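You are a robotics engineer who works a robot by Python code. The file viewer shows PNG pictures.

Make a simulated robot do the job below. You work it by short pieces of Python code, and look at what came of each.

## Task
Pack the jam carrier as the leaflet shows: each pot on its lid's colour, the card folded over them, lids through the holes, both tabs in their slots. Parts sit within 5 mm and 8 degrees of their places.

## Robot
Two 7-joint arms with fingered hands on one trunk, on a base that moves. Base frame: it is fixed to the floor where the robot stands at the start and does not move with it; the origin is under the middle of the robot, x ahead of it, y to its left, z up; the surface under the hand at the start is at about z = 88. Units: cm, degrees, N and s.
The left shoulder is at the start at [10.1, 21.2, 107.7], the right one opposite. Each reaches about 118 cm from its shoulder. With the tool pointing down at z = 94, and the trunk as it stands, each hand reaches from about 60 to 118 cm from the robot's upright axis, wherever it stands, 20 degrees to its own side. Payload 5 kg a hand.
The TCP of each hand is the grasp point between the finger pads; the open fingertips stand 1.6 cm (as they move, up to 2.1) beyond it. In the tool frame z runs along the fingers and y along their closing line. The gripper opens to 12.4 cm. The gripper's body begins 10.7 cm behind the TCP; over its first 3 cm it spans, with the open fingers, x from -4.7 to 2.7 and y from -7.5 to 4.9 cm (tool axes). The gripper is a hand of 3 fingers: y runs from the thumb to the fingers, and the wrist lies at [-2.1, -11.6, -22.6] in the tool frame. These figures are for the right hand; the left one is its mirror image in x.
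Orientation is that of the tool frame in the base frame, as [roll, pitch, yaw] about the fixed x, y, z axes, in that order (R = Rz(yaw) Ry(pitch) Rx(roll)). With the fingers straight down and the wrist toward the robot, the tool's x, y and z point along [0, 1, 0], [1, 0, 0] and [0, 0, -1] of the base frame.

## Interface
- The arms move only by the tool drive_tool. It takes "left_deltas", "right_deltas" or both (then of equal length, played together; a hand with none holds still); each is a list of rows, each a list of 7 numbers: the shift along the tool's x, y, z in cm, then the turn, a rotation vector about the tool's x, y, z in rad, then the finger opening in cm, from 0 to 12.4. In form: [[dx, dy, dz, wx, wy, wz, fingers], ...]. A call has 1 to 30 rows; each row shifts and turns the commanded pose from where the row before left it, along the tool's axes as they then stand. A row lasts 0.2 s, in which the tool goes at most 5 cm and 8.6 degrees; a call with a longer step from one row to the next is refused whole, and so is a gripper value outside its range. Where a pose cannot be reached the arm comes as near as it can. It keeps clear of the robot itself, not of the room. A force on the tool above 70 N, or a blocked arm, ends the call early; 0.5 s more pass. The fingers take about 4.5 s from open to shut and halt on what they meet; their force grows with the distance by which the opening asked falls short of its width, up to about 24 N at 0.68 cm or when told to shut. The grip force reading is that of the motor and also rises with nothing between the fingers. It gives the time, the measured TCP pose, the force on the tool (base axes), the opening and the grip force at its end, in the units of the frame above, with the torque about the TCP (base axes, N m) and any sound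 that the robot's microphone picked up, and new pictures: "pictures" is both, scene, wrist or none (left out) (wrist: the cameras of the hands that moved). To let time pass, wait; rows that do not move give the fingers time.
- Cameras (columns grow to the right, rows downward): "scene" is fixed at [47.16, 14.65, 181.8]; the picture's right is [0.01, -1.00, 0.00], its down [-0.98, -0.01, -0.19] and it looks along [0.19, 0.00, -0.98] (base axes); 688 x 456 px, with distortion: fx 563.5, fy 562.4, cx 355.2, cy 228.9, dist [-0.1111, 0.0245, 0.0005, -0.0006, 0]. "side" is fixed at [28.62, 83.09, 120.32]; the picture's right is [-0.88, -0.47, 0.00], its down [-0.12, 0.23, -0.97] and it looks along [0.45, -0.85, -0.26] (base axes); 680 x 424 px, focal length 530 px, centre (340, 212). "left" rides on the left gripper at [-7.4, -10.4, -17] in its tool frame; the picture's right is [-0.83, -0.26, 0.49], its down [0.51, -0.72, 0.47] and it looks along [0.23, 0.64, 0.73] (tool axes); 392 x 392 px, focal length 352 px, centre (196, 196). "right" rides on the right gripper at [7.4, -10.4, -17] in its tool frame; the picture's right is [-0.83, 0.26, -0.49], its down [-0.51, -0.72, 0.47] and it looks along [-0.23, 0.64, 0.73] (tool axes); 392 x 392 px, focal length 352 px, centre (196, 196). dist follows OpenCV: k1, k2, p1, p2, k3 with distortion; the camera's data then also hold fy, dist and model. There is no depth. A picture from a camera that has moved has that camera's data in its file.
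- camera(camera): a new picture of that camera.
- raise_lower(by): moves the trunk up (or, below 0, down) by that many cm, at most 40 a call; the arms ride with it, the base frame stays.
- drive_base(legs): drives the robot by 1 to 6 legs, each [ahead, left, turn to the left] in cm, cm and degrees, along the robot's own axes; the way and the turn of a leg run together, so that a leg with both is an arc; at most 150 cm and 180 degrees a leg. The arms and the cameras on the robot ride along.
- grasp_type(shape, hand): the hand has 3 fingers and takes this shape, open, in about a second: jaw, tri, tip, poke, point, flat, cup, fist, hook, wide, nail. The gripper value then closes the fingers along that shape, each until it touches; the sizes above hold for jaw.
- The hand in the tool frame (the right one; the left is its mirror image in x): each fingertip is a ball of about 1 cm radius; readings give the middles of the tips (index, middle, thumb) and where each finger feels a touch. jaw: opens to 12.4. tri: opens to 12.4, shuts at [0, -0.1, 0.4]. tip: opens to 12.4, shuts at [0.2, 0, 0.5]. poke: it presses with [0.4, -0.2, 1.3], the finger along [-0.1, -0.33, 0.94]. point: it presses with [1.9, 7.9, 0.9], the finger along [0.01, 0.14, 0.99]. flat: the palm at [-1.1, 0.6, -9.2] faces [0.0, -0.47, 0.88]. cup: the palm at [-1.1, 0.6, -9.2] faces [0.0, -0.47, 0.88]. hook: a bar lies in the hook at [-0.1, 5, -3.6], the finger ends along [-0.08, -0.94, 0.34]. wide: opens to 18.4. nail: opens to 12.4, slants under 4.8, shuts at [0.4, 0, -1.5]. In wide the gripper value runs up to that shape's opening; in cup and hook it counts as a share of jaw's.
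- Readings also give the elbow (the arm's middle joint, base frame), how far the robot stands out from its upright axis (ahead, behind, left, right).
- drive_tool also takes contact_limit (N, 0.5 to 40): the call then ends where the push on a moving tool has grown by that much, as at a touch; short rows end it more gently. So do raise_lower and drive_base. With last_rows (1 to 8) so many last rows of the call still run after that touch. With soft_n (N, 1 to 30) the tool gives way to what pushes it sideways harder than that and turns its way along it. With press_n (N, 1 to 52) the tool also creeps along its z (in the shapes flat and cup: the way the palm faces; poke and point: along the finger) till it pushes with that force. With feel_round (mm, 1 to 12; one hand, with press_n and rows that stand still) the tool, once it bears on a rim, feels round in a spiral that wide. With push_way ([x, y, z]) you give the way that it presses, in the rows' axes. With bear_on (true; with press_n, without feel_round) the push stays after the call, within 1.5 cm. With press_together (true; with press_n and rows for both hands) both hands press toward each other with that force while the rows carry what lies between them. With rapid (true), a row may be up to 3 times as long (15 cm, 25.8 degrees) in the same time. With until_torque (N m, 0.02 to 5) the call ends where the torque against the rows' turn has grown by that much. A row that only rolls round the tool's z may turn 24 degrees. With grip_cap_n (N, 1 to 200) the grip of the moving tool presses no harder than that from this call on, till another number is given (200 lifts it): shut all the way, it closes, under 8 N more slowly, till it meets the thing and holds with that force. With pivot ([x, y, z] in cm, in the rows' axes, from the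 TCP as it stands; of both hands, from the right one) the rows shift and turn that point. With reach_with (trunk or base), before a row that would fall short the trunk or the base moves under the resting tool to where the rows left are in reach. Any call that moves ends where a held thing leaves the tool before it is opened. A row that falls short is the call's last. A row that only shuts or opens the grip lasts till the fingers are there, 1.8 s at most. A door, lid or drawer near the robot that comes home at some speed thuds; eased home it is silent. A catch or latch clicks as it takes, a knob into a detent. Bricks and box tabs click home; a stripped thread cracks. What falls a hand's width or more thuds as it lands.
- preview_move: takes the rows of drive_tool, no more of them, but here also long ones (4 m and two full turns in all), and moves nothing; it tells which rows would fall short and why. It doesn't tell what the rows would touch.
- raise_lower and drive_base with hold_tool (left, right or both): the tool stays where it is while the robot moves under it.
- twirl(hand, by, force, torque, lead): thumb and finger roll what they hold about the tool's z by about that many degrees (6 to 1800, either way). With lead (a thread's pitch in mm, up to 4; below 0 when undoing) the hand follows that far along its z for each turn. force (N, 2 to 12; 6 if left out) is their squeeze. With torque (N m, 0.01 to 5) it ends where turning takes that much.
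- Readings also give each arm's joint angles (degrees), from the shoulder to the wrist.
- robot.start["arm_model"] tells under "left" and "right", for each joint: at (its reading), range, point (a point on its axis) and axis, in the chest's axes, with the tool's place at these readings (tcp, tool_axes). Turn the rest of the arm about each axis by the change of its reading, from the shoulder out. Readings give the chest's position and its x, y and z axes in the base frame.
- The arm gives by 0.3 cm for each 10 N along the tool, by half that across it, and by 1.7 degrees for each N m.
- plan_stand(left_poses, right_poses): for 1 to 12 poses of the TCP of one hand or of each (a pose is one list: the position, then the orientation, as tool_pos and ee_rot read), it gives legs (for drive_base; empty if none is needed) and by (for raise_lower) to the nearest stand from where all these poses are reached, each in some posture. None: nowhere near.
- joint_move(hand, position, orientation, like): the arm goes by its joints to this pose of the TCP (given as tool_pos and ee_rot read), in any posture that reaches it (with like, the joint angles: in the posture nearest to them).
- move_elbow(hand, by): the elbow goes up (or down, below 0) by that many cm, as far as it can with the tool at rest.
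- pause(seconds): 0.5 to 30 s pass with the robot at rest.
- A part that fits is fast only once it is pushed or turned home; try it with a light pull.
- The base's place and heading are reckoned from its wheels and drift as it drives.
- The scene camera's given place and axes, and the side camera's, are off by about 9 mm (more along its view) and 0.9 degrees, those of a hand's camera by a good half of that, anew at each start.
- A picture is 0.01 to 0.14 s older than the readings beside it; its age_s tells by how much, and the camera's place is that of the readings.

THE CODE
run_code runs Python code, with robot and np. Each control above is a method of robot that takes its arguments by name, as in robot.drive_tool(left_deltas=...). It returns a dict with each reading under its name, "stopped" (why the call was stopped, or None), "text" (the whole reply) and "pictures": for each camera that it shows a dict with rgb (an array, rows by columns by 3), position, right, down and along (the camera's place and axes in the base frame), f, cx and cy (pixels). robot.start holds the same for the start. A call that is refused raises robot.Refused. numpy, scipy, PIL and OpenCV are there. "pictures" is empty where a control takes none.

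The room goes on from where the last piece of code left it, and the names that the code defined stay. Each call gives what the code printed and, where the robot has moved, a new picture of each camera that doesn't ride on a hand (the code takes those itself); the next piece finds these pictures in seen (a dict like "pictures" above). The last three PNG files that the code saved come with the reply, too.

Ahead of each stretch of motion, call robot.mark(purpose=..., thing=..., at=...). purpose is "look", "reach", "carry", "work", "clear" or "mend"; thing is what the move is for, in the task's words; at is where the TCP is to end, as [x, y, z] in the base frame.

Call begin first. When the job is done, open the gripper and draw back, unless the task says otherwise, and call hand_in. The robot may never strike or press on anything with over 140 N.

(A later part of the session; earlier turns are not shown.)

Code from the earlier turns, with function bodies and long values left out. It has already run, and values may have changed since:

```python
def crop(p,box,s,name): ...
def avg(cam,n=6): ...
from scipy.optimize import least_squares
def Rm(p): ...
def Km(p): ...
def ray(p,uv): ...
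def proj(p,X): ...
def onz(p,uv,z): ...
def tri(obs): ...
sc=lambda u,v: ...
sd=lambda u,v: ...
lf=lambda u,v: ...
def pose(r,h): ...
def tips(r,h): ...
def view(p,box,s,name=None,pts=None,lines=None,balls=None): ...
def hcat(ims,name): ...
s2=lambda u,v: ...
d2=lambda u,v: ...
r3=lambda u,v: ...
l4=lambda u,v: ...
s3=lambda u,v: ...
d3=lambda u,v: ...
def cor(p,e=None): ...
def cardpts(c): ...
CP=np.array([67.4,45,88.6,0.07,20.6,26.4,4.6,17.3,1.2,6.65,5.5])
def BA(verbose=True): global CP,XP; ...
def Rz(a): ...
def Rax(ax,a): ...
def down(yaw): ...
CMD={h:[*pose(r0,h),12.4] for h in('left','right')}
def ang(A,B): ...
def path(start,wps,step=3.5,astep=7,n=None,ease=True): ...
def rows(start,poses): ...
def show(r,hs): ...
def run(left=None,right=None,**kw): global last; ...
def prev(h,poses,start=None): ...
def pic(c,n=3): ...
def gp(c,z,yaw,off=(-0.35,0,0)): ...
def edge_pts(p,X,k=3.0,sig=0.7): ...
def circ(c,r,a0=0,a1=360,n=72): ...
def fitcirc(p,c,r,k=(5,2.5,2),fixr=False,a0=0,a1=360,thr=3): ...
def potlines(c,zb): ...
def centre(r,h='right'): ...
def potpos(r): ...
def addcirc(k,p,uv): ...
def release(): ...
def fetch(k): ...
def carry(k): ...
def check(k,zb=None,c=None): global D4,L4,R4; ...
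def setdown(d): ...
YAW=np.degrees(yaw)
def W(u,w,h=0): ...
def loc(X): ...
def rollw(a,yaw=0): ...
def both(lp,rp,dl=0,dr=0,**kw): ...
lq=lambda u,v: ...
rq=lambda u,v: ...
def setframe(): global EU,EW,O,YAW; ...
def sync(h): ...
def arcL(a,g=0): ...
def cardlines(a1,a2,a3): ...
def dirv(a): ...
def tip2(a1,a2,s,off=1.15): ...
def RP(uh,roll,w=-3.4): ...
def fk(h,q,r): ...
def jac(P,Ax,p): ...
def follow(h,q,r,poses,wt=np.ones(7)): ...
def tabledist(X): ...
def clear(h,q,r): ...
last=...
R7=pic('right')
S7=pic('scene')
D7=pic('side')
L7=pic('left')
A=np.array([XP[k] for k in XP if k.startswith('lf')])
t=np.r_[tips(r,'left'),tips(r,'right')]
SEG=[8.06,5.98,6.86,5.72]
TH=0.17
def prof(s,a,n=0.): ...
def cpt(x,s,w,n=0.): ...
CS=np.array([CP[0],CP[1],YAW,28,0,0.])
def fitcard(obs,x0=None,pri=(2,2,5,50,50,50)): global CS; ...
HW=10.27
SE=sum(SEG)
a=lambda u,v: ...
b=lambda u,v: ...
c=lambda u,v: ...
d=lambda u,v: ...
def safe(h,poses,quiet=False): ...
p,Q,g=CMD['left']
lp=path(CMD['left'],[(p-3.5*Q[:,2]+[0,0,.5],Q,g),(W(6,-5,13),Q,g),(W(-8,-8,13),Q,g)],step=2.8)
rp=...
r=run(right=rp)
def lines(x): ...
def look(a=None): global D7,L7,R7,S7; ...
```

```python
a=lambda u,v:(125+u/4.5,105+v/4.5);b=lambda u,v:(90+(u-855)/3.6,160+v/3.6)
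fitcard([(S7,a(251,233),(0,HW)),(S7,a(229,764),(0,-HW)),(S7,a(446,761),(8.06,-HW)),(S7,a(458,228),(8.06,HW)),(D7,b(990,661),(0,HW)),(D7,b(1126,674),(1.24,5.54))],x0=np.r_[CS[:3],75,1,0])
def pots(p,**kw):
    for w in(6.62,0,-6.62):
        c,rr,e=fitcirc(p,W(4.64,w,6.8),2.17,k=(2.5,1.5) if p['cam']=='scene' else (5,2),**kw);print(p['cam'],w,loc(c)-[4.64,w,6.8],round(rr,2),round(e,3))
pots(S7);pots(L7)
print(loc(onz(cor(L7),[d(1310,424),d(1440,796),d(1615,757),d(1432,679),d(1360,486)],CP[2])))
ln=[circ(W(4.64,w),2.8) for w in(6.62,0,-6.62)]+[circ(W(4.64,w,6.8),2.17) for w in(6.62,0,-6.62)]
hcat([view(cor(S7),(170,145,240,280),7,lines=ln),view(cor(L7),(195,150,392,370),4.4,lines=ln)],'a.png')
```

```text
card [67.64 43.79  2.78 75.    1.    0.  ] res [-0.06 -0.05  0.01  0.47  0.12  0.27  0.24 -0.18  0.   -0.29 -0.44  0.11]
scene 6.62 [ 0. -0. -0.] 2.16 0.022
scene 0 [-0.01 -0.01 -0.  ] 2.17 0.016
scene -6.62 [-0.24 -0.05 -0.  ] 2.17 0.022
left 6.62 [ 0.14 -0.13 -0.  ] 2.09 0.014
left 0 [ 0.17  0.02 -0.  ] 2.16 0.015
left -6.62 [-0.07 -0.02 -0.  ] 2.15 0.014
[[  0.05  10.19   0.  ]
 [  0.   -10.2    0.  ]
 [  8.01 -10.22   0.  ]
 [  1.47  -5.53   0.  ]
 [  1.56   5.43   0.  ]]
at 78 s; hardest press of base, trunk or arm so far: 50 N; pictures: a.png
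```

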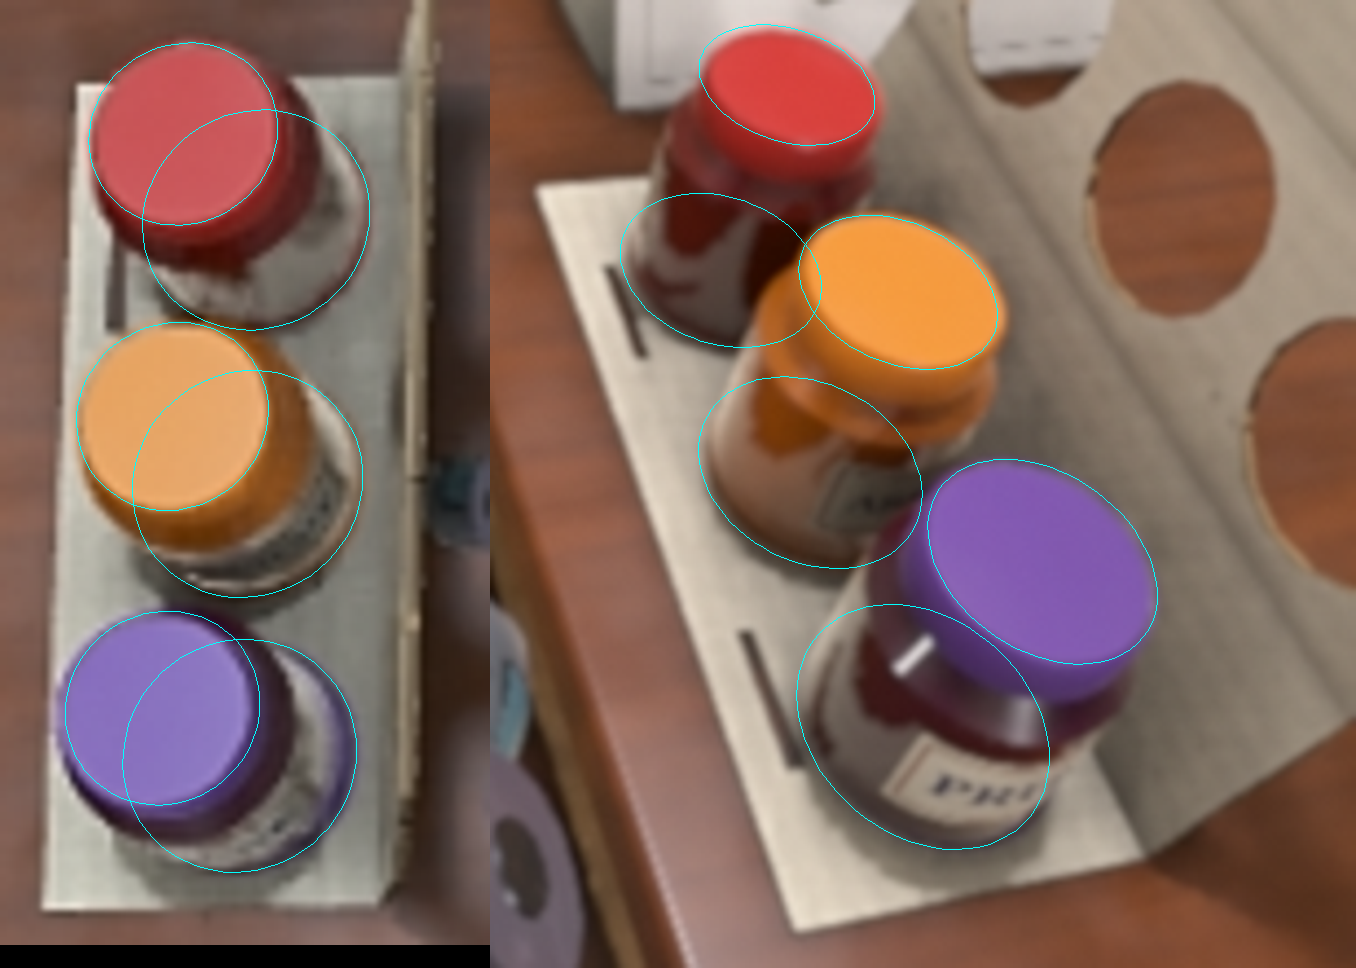

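```python
rp=path(CMD['right'],[RP(tip2(a,b,s),ro,-3.3) for a,b,s,ro in((84,0,6.4,53),(92,0,6.4,51),(92,15,6.4,48),(92,30,6.4,45),(92,45,6.4,42))],step=.7)
assert safe('right',rp)>3
robot.mark(purpose='work',thing='card',at=list(map(float,RP(tip2(92,88,6.4),30,-3.3)[0])))
r=run(right=rp+[rp[-1]]*2);print(r['right_elbow'],r.get('right_mean force'),loc(tips(r,'right')))
look((92,45,0))
```

```text
right min table clearance 15.7 end q [141.47   5.94 -96.36 109.54  49.8  -58.28 133.53] elbow [ 51.48 -22.78 119.72] wrist [ 46.12  20.74 113.36]
t 81.5 stopped None {'right_touch': [[2.56, 8.4, 0.81], None, None]}
right [56.91 38.01 98.17] err [0.03 0.06 0.14] 0.46 F [-0.1, -1.6, 1.2] T [0.08, -0.15, -0.1] w 0.0 gf 0.1 tips [[1.9, 7.8, -0.02], [-1.44, -0.94, -7.02], [2.31, 3.68, -3.22]] J [141.9, 5.8, -96.2, 109.4, 49.9, -58.5, 133.7]
[51.54, -22.68, 119.68] [0.21, -1.08, 1.4] [[  3.91  -3.19  11.37]
 [ 11.02 -11.99  14.29]
 [  5.72  -7.34  14.01]]
at 82 s; hardest press of base, trunk or arm so far: 50 N; pictures: scene, side, a.png, b.png
```

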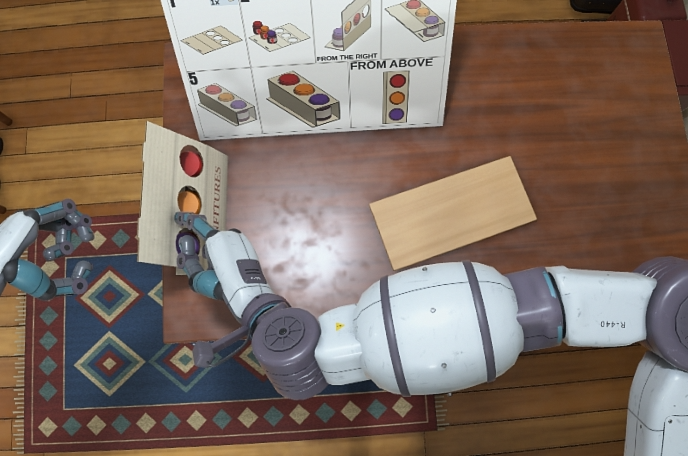

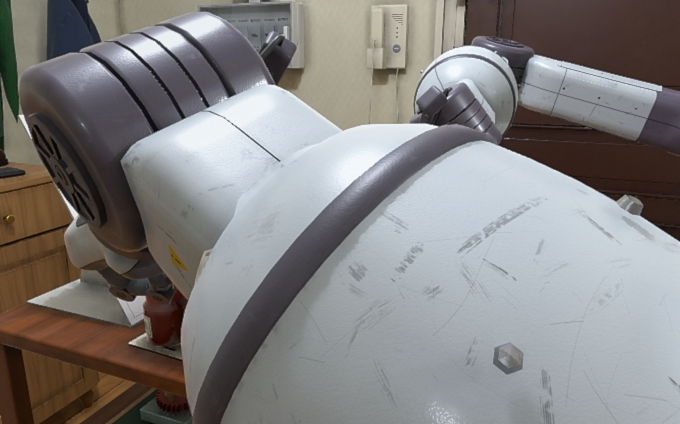

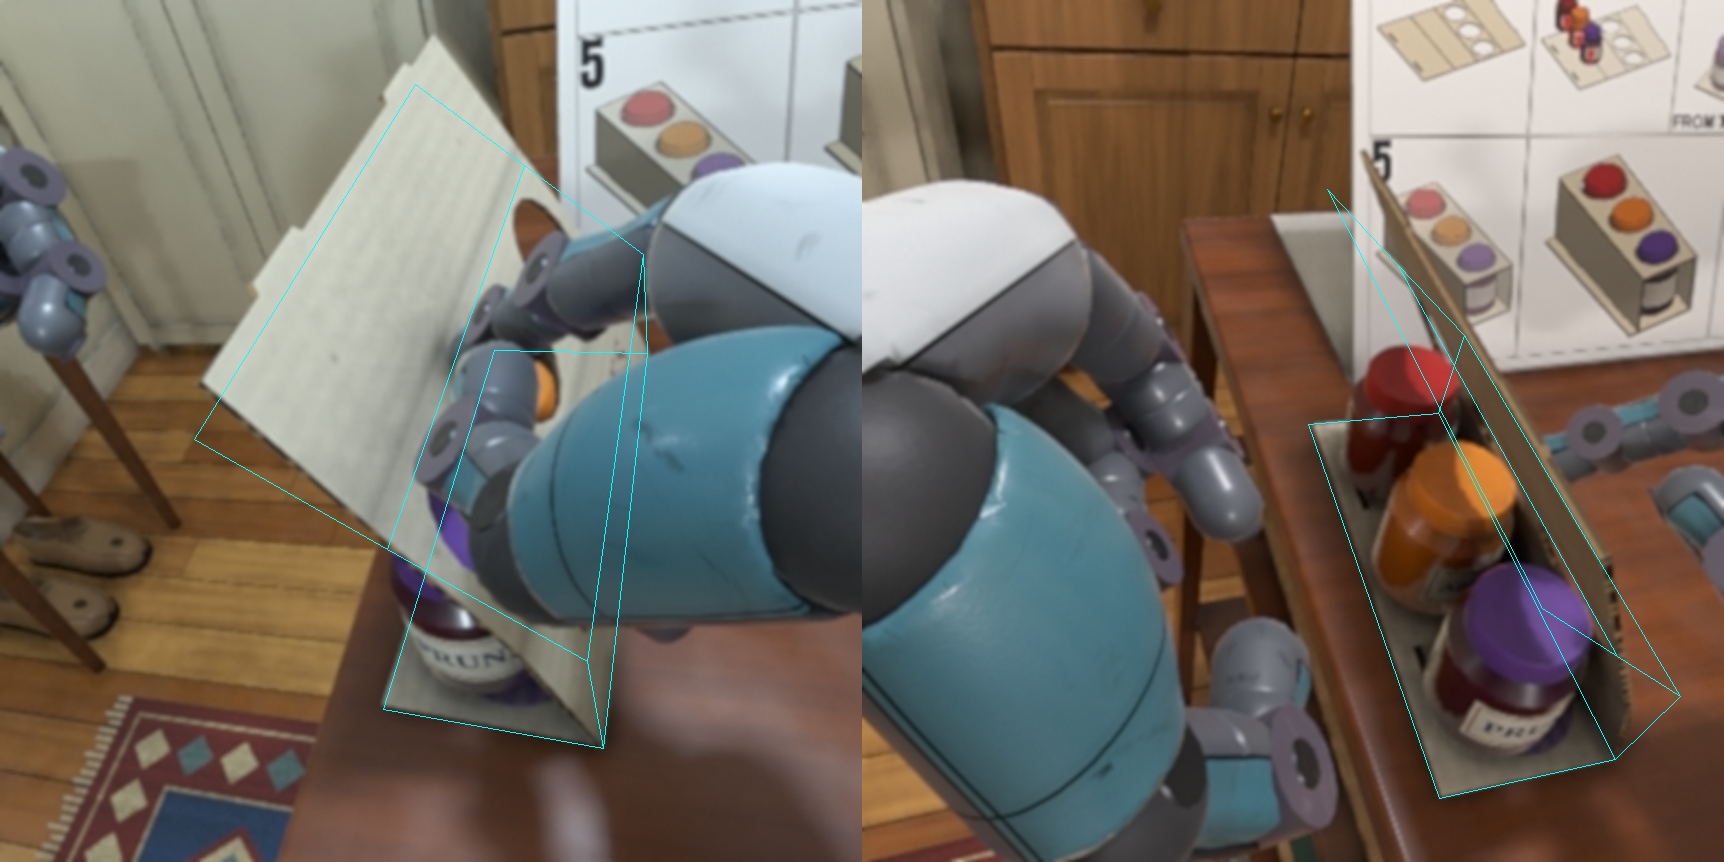

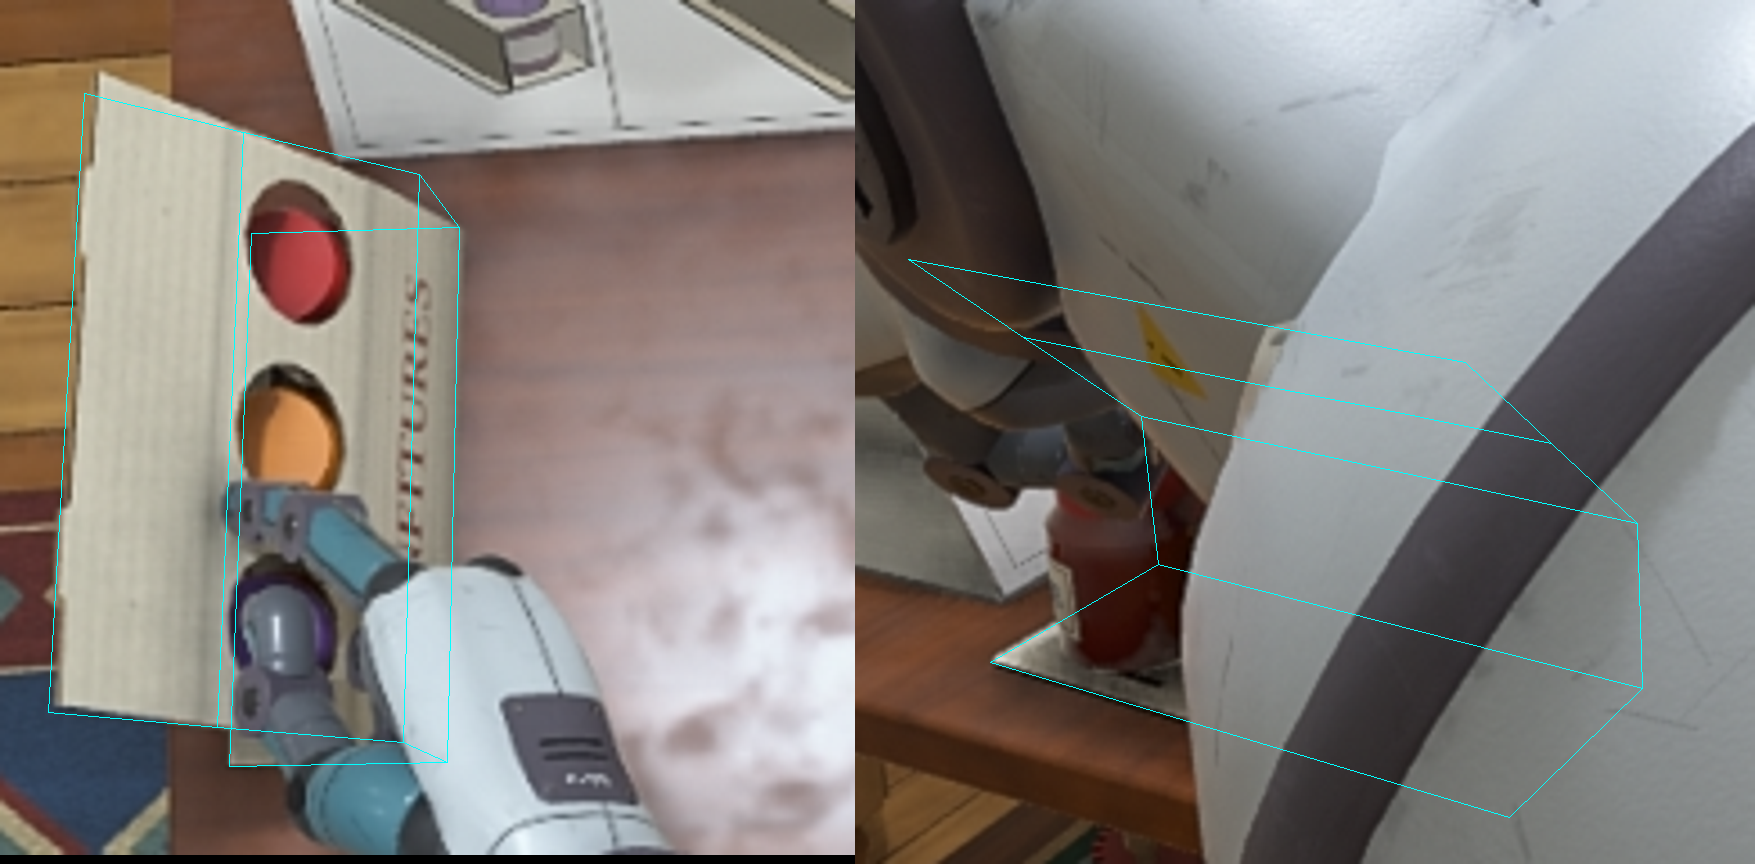

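```python
hcat([view(cor(R7),(80,150,300,350),4.4),view(cor(L7),(195,150,392,370),4.4)],'a.png')
fitcard([(S7,a(99,72),(SE,HW,TH)),(S7,a(61,706),(SE,-HW,TH)),(S7,a(229,764),(0,-HW)),(S7,a(446,761),(8.06,-HW,TH)),(S7,a(459,228),(8.06,HW,TH)),(D7,b(990,661),(0,HW)),(S7,a(299,252),(17.45,6.62,TH)),
(R7,c(201,382),(SE,-HW,TH)),(R7,c(434,34),(SE,HW,TH)),(L7,d(1364,150),(SE,HW,TH/2)),(L7,d(1609,563),(SE,-HW,TH/2))],x0=np.r_[CS[:3],110,15,0])
print(loc(onz(cor(L7),[d(1411,374),d(1467,482),d(1528,607)],CP[2]+6.9)))
look(CS[3:])
hcat([view(cor(R7),(80,150,300,350),4.4),view(cor(L7),(195,150,392,370),4.4)],'c.png')
```

```text
card [ 67.63  43.82   2.51 107.84  17.1   -8.54] res [ 0.28 -0.32 -0.06 -0.44 -0.49  0.55 -0.17  0.71  0.3   0.42  0.17 -0.32  0.06  0.08  0.18  1.28  0.02 -0.19 -1.61 -0.77  0.1  -0.57]
[[ 3.12  6.54  6.9 ]
 [ 3.23 -0.26  6.9 ]
 [ 3.19 -6.33  6.9 ]]
at 82 s; hardest press of base, trunk or arm so far: 50 N; pictures: a.png, b.png, c.png
```

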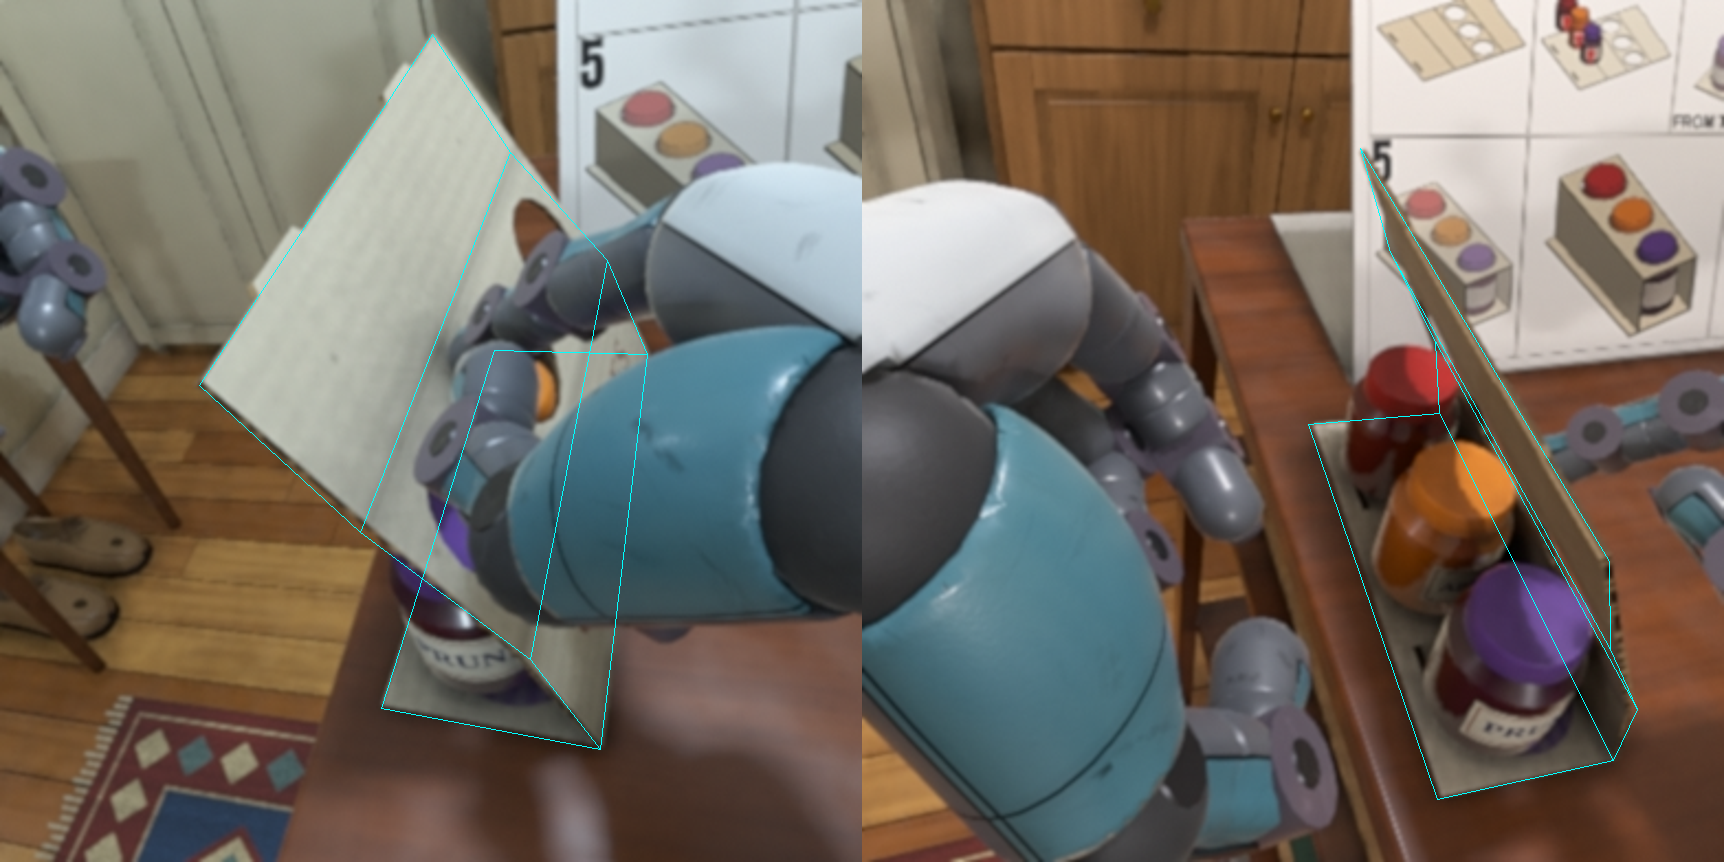

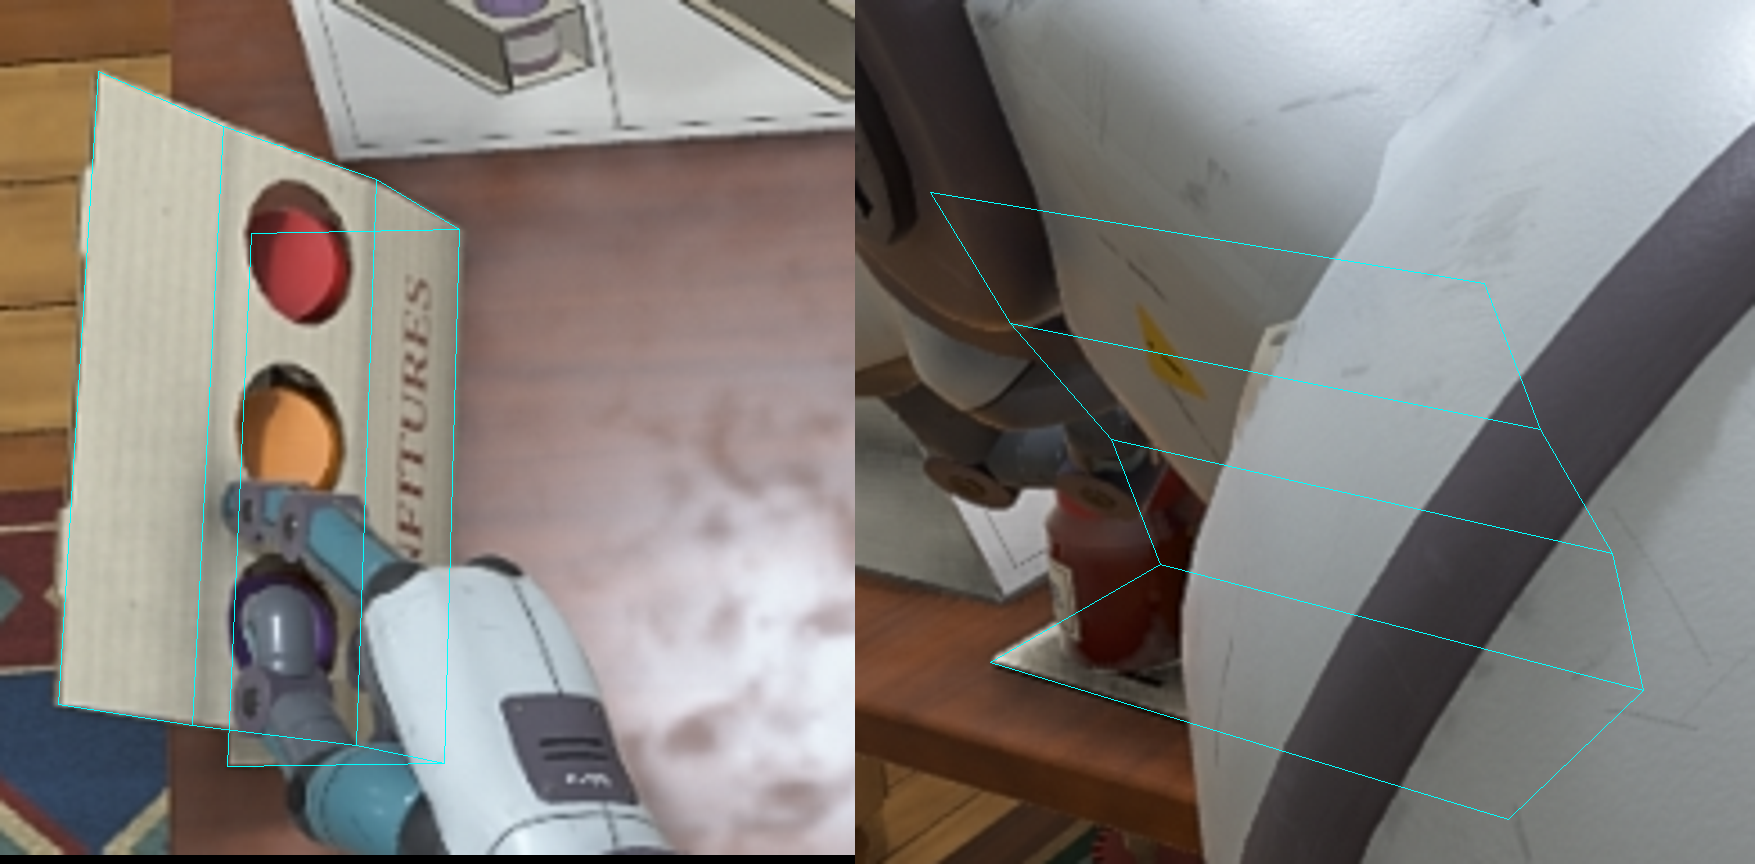

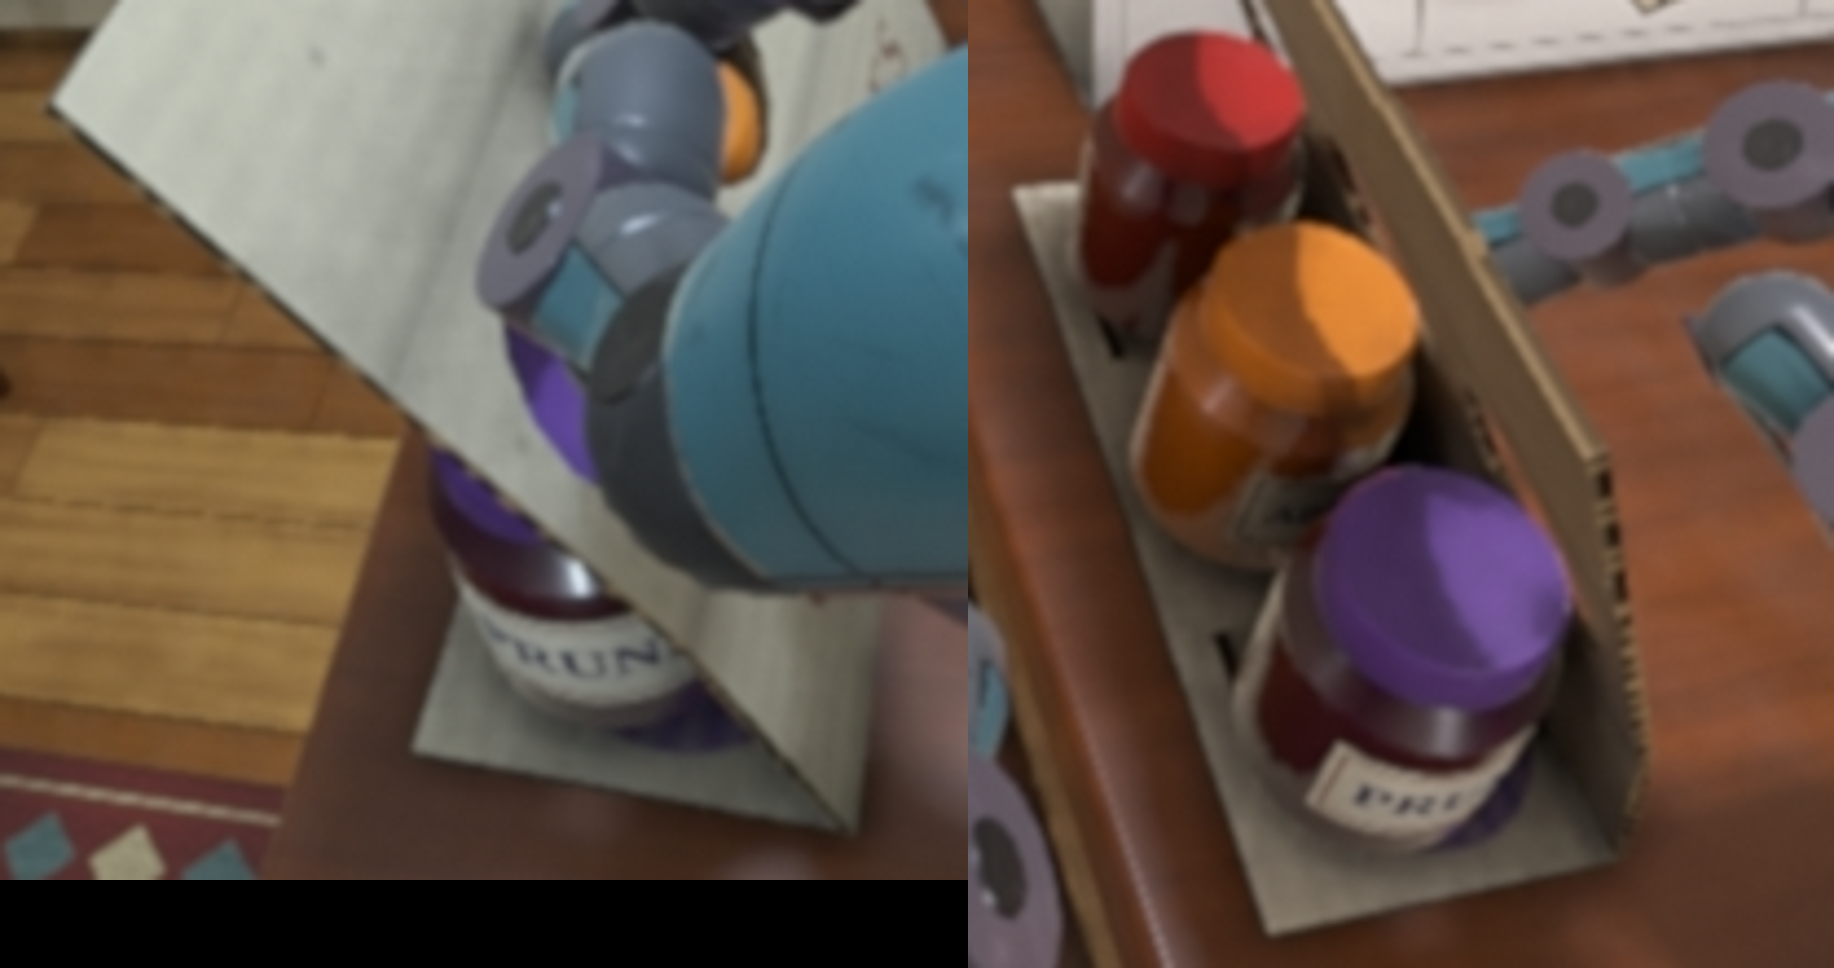

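```python
CS[2]=2.7;CP[3]=np.radians(2.7);CP[0],CP[1]=CS[0],CS[1]=67.64,43.8;setframe()
NL=np.array([-.37,-.055,-1.55])
def LP(uh,w,roll=-55,g=2.6):
    Q=rollw(roll);return [W(uh[0],w,uh[1])-Q@NL,Q,g]
rp=path(CMD['right'],[RP(tip2(105,3,6.4),47,-3.3),RP(tip2(92,0,6.6),50,-3.2),RP(tip2(70,0,11.2),54,-2)],step=1.1)
lp=path(CMD['left'],[LP(tip2(116,0,8,-1.3),0)],step=1.3)
print(tip2(116,0,8,-1.3),len(rp),len(lp))
assert safe('left',lp)>3 and safe('right',rp)>3
robot.mark(purpose='mend',thing='card',at=list(map(float,LP(tip2(78,0,8,-1.3),0)[0])))
r=both(lp,rp,dl=4);print(loc(tips(r,'left')),loc(tips(r,'right')))
look((102,0,0))
```

```text
[ 0.76 11.92] 13 12
left min table clearance 21.5 end q [ 12.46  98.63  20.35 100.67 147.   -36.61   8.07] elbow [ 11.7   68.11 113.79] wrist [ 55.28  61.11 110.02]
right min table clearance 18.3 end q [138.52  23.14 -93.38 120.33  43.41 -50.2  136.99] elbow [ 49.38 -36.95 116.57] wrist [ 48.02   7.26 113.88]
t 85.1 stopped None {}
left [67.44 42.1  99.06] err [-0.34  0.12  0.22] 0.38 F [-0.2, 0.5, -0.1] T [-0.02, 0.0, -0.01] w 2.45 gf 0.1 tips [[-0.39, 2.29, -1.44], [1.35, -0.33, -5.69], [-0.35, -2.4, -1.66]] J [14.3, 98.2, 19.1, 101.0, 145.5, -37.2, 9.3]
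right [ 58.73  27.22 102.48] err [ 0.05 -0.05  0.14] 0.21 F [-0.3, 0.1, -1.1] T [0.0, 0.0, -0.03] w 11.92 gf 0.1 tips [[1.8, 7.7, -0.02], [-1.44, -0.94, -7.02], [2.31, 3.68, -3.22]] J [138.3, 23.2, -93.2, 120.4, 43.3, -50.3, 136.7]
[[ 0.74  2.02 12.09]
 [-3.74 -0.6  13.13]
 [ 0.54 -2.67 12.2 ]] [[ 15.09  -1.99  15.85]
 [ 22.66 -10.62  17.33]
 [ 17.38  -6.01  18.14]]
at 85 s; hardest press of base, trunk or arm so far: 50 N; pictures: scene, side, a.png, b.png
```

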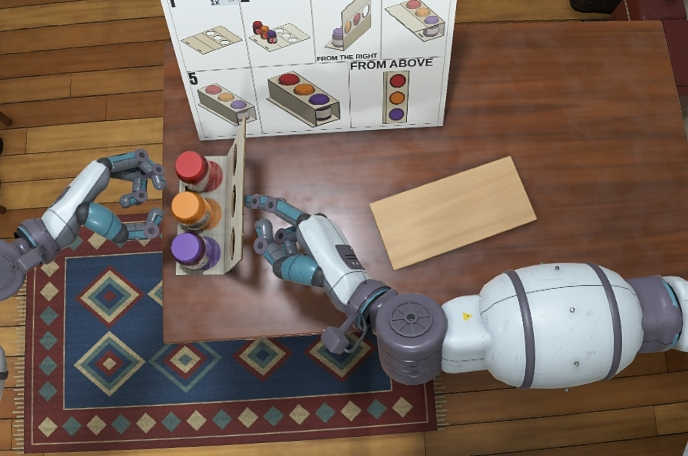

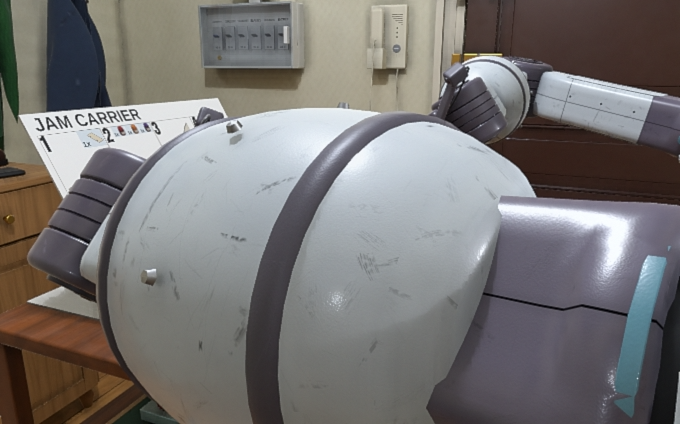

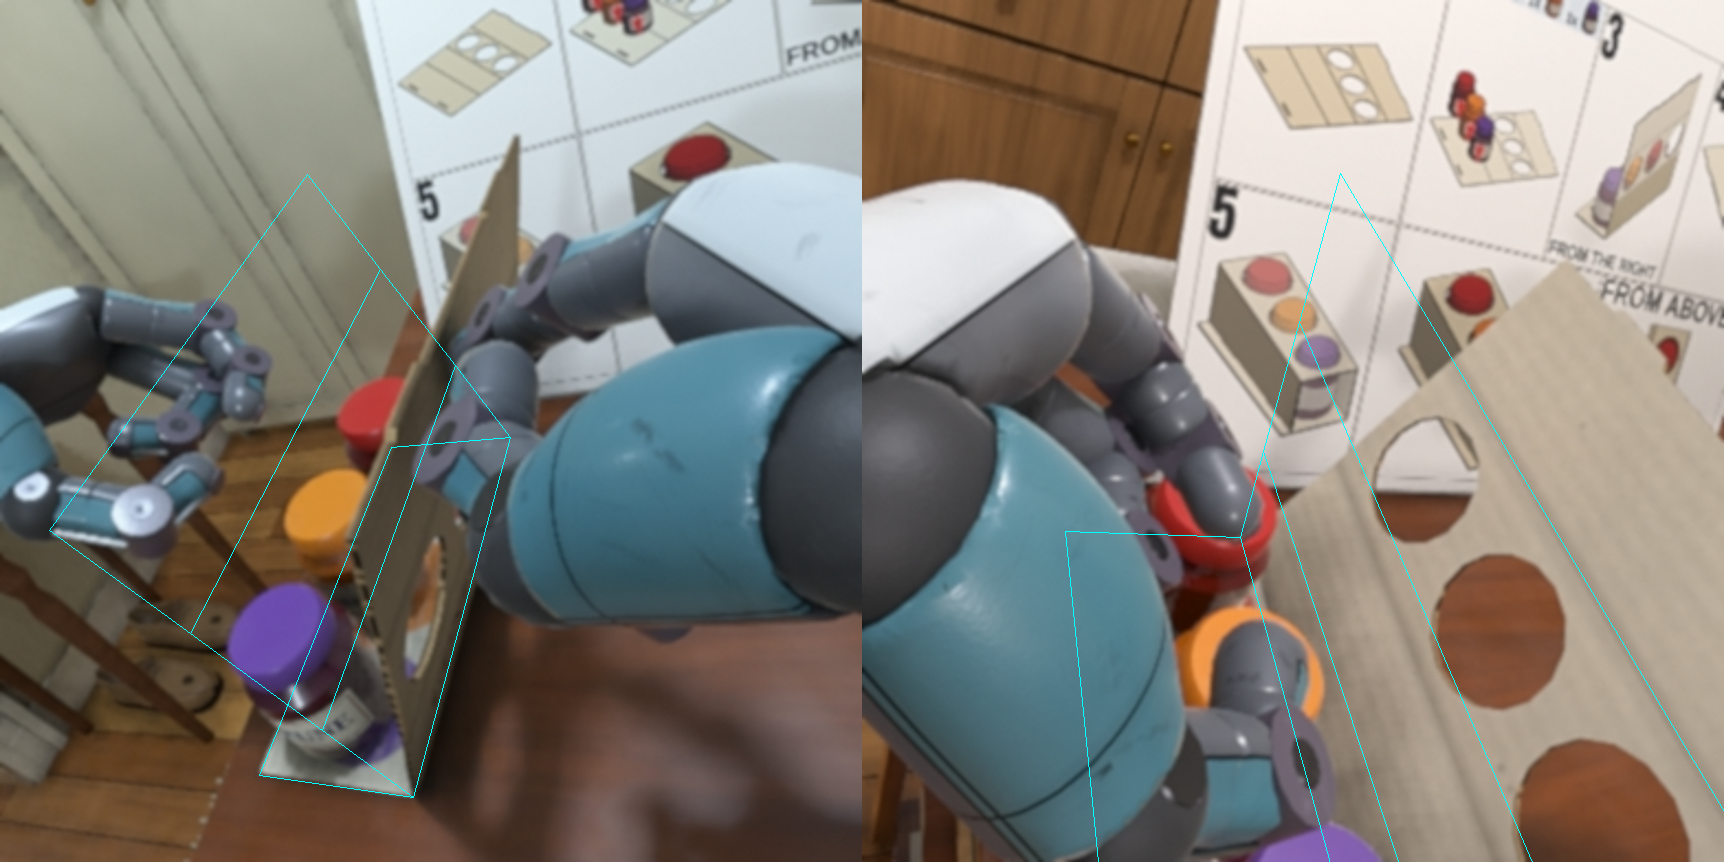

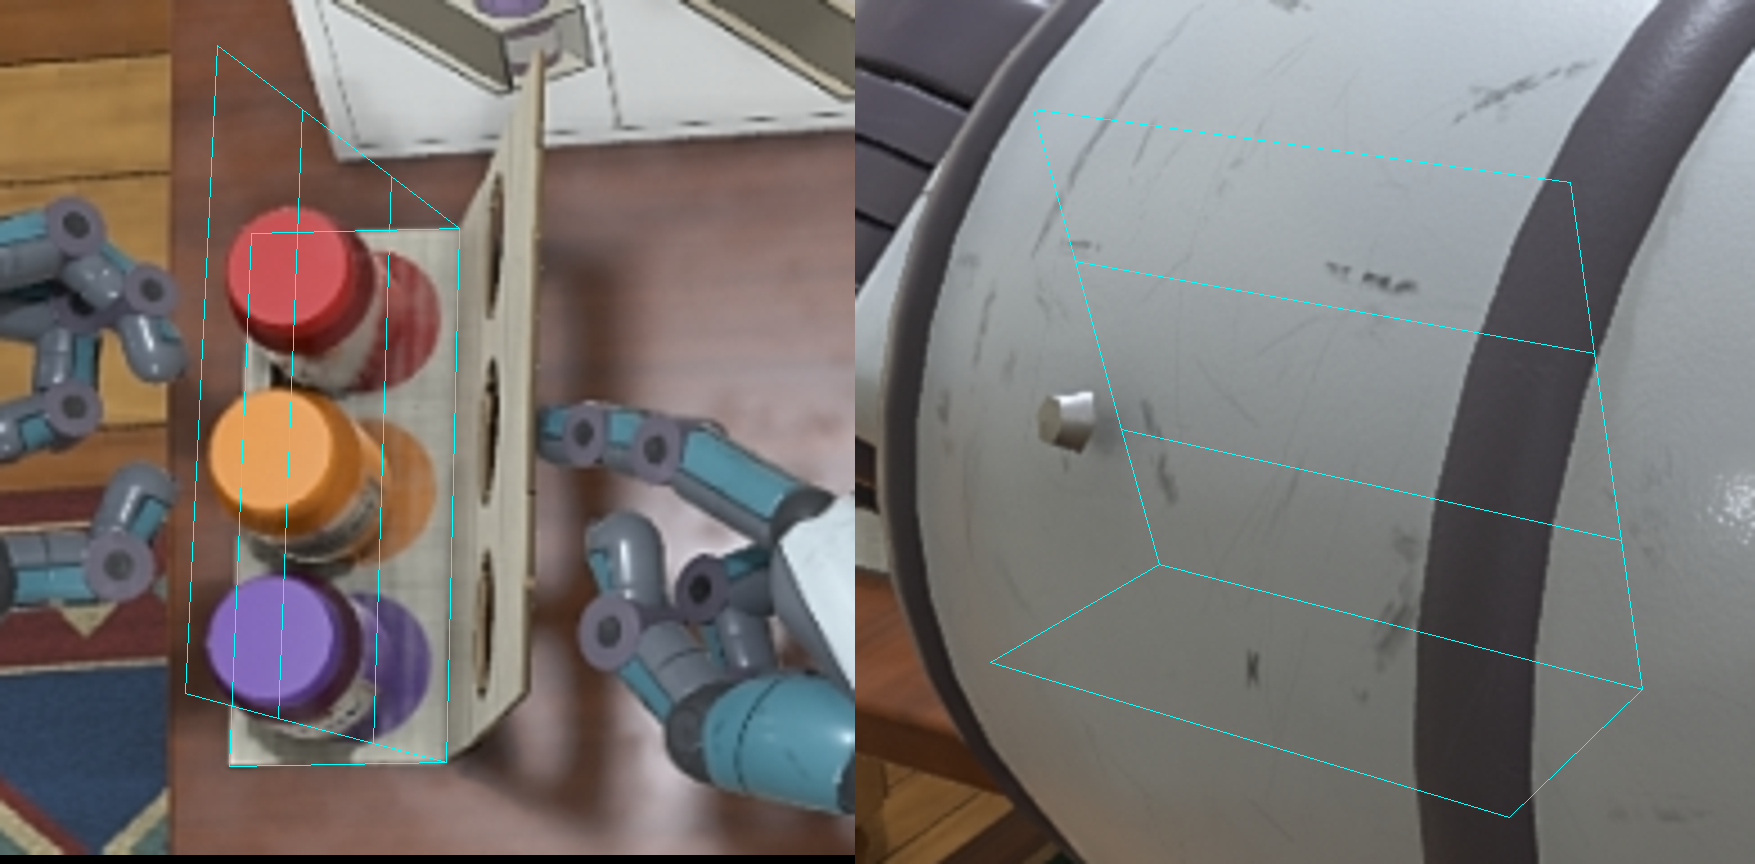

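```python
fitcard([(S7,a(540,49),(SE,HW,TH/2)),(S7,a(527,692),(SE,-HW,TH/2)),(S7,a(229,764),(0,-HW)),(S7,a(446,761),(8.06,-HW)),(S7,a(459,228),(8.06,HW)),(S7,a(491,431),(17.45,0,0)),
(R7,c(350,541),(SE,-HW,TH/2)),(R7,c(517,135),(SE,HW,TH/2)),(L7,d(1568,261),(SE,HW)),(L7,d(1499,631),(17.45,0))],x0=np.r_[CS[:3],68,3,0],pri=(2,2,5,50,50,3))
def potfit(p,g,h=6.9):
    o=[]
    for u,w in g:
        c_,rr,e=fitcirc(p,W(u,w,h),2.17,k=(3,1.5));o.append(loc(c_)[:2]);print(o[-1],round(rr,2),round(e,3))
    return np.array(o)
PO=potfit(S7,[(3.35,6.6),(3.15,-.1),(3.2,-6.5)])
lp=path(CMD['left'],[LP((-2.5,9),-4,-50),LP((-2,3.6),-6.5,-50),LP((1.7,3),-6.6,-50),LP((-1.5,3),-6.6,-50),LP((-1.5,3),6.6,-50),LP((1.7,3),6.6,-50)],step=1.3)
safe('left',lp);qs=np.array(follow('left',last['left_joint angles'],last,lp));print(qs.min(0),qs.max(0))
t=tips(last,'left');view(cor(S7),(125,135,265,285),6,'a.png',balls=np.r_[t,tips(last,'right')],lines=[circ(W(*q,6.9),2.17) for q in PO])
```

```text
card [67.6  43.75  2.42 67.58  3.68  1.05] res [ 0.8  -0.08  0.01  0.56 -0.16  0.75 -0.06  0.87  0.61  0.35  0.93  0.44 -0.08 -0.38  0.61 -1.56 -1.1  -0.53 -2.05  1.09]
[3.4  6.68] 2.14 0.027
[3.13 0.  ] 2.15 0.014
[ 3.4  -6.64] 2.15 0.018
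left min table clearance 12.5 end q [ 70.61  67.09 -21.99  92.4  105.07 -54.52  24.14] elbow [19.05 64.48 93.  ] wrist [ 61.99  59.52 102.69]
[ 14.57  67.09 -21.99  89.11 105.07 -56.43   8.94] [ 70.61  97.47  24.14 110.73 144.97 -37.5   24.3 ]
at 85 s; hardest press of base, trunk or arm so far: 50 N; pictures: a.png
```

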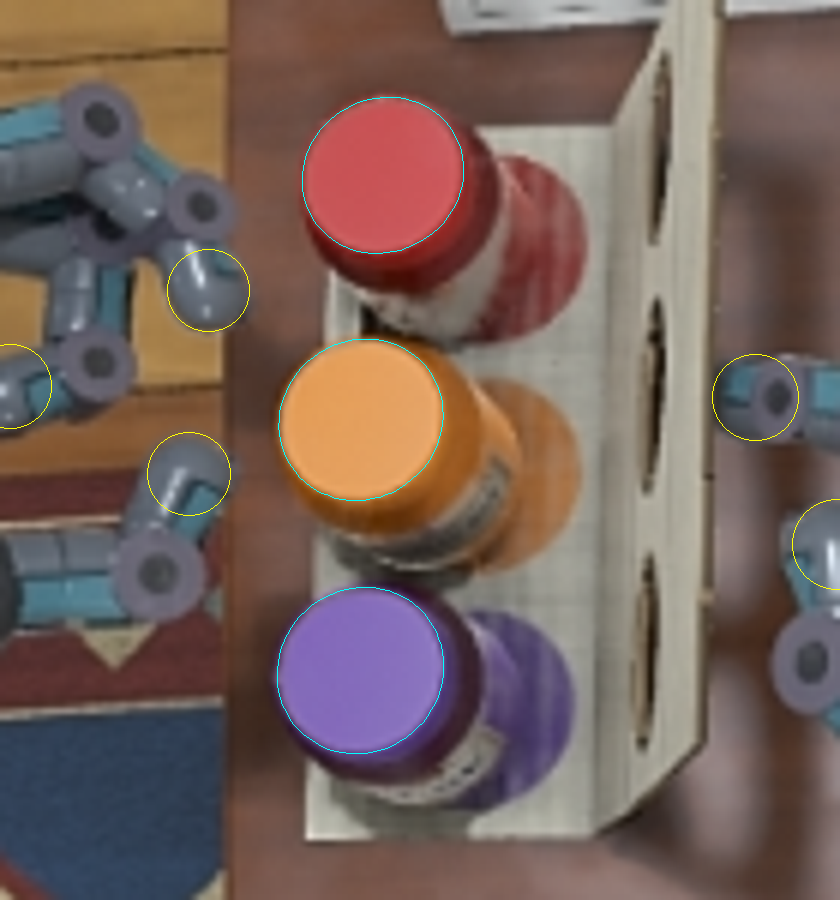

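```python
CS[:3]=67.64,43.79,2.78;CP[0],CP[1],CP[3]=CS[0],CS[1],np.radians(CS[2]);setframe()
G=0.4
lp=path(CMD['left'],[LP((-2.3,9),0.2,-52,G),LP((-2.2,4),0.2,-50,G),LP((-1.3,3),0.2,-50,G)],step=1.2);lp=[[p,Q,G] for p,Q,_ in lp]
assert safe('left',lp)>3
robot.mark(purpose='mend',thing='orange pot',at=list(map(float,LP((.9,3),0,-50)[0])))
r=run(left=lp)
def nl(r):
    p,Q=pose(r,'left');return loc(p+Q@NL)
print(nl(r),loc(tips(r,'left')))
S7=pic('scene');R7=pic('right');t=tips(r,'left')
hcat([view(cor(S7),(135,135,245,285),6,balls=t),view(cor(R7),(0,150,220,392),3.7,balls=t)],'a.png')
```

```text
left min table clearance 16.7 end q [  3.81  98.89  20.11  99.05 149.01 -32.43  -2.18] elbow [ 12.72  68.03 113.03] wrist [ 55.4   62.21 102.69]
t 87.7 stopped None {}
left [67.48 44.4  90.04] err [-0.4   0.25  0.2 ] 0.27 F [0.0, -0.7, 0.6] T [0.06, 0.0, 0.03] w 0.43 gf 0.1 tips [[-0.65, 1.21, -1.44], [1.3, -0.4, -5.61], [-0.24, -1.3, -1.6]] J [4.8, 98.0, 19.9, 99.3, 147.7, -33.3, -1.2]
[-1.57 -0.19  3.2 ] [[-1.3   1.08  3.35]
 [-5.76 -0.52  4.52]
 [-1.7  -1.43  3.13]]
at 88 s; hardest press of base, trunk or arm so far: 50 N; pictures: scene, side, a.png
```

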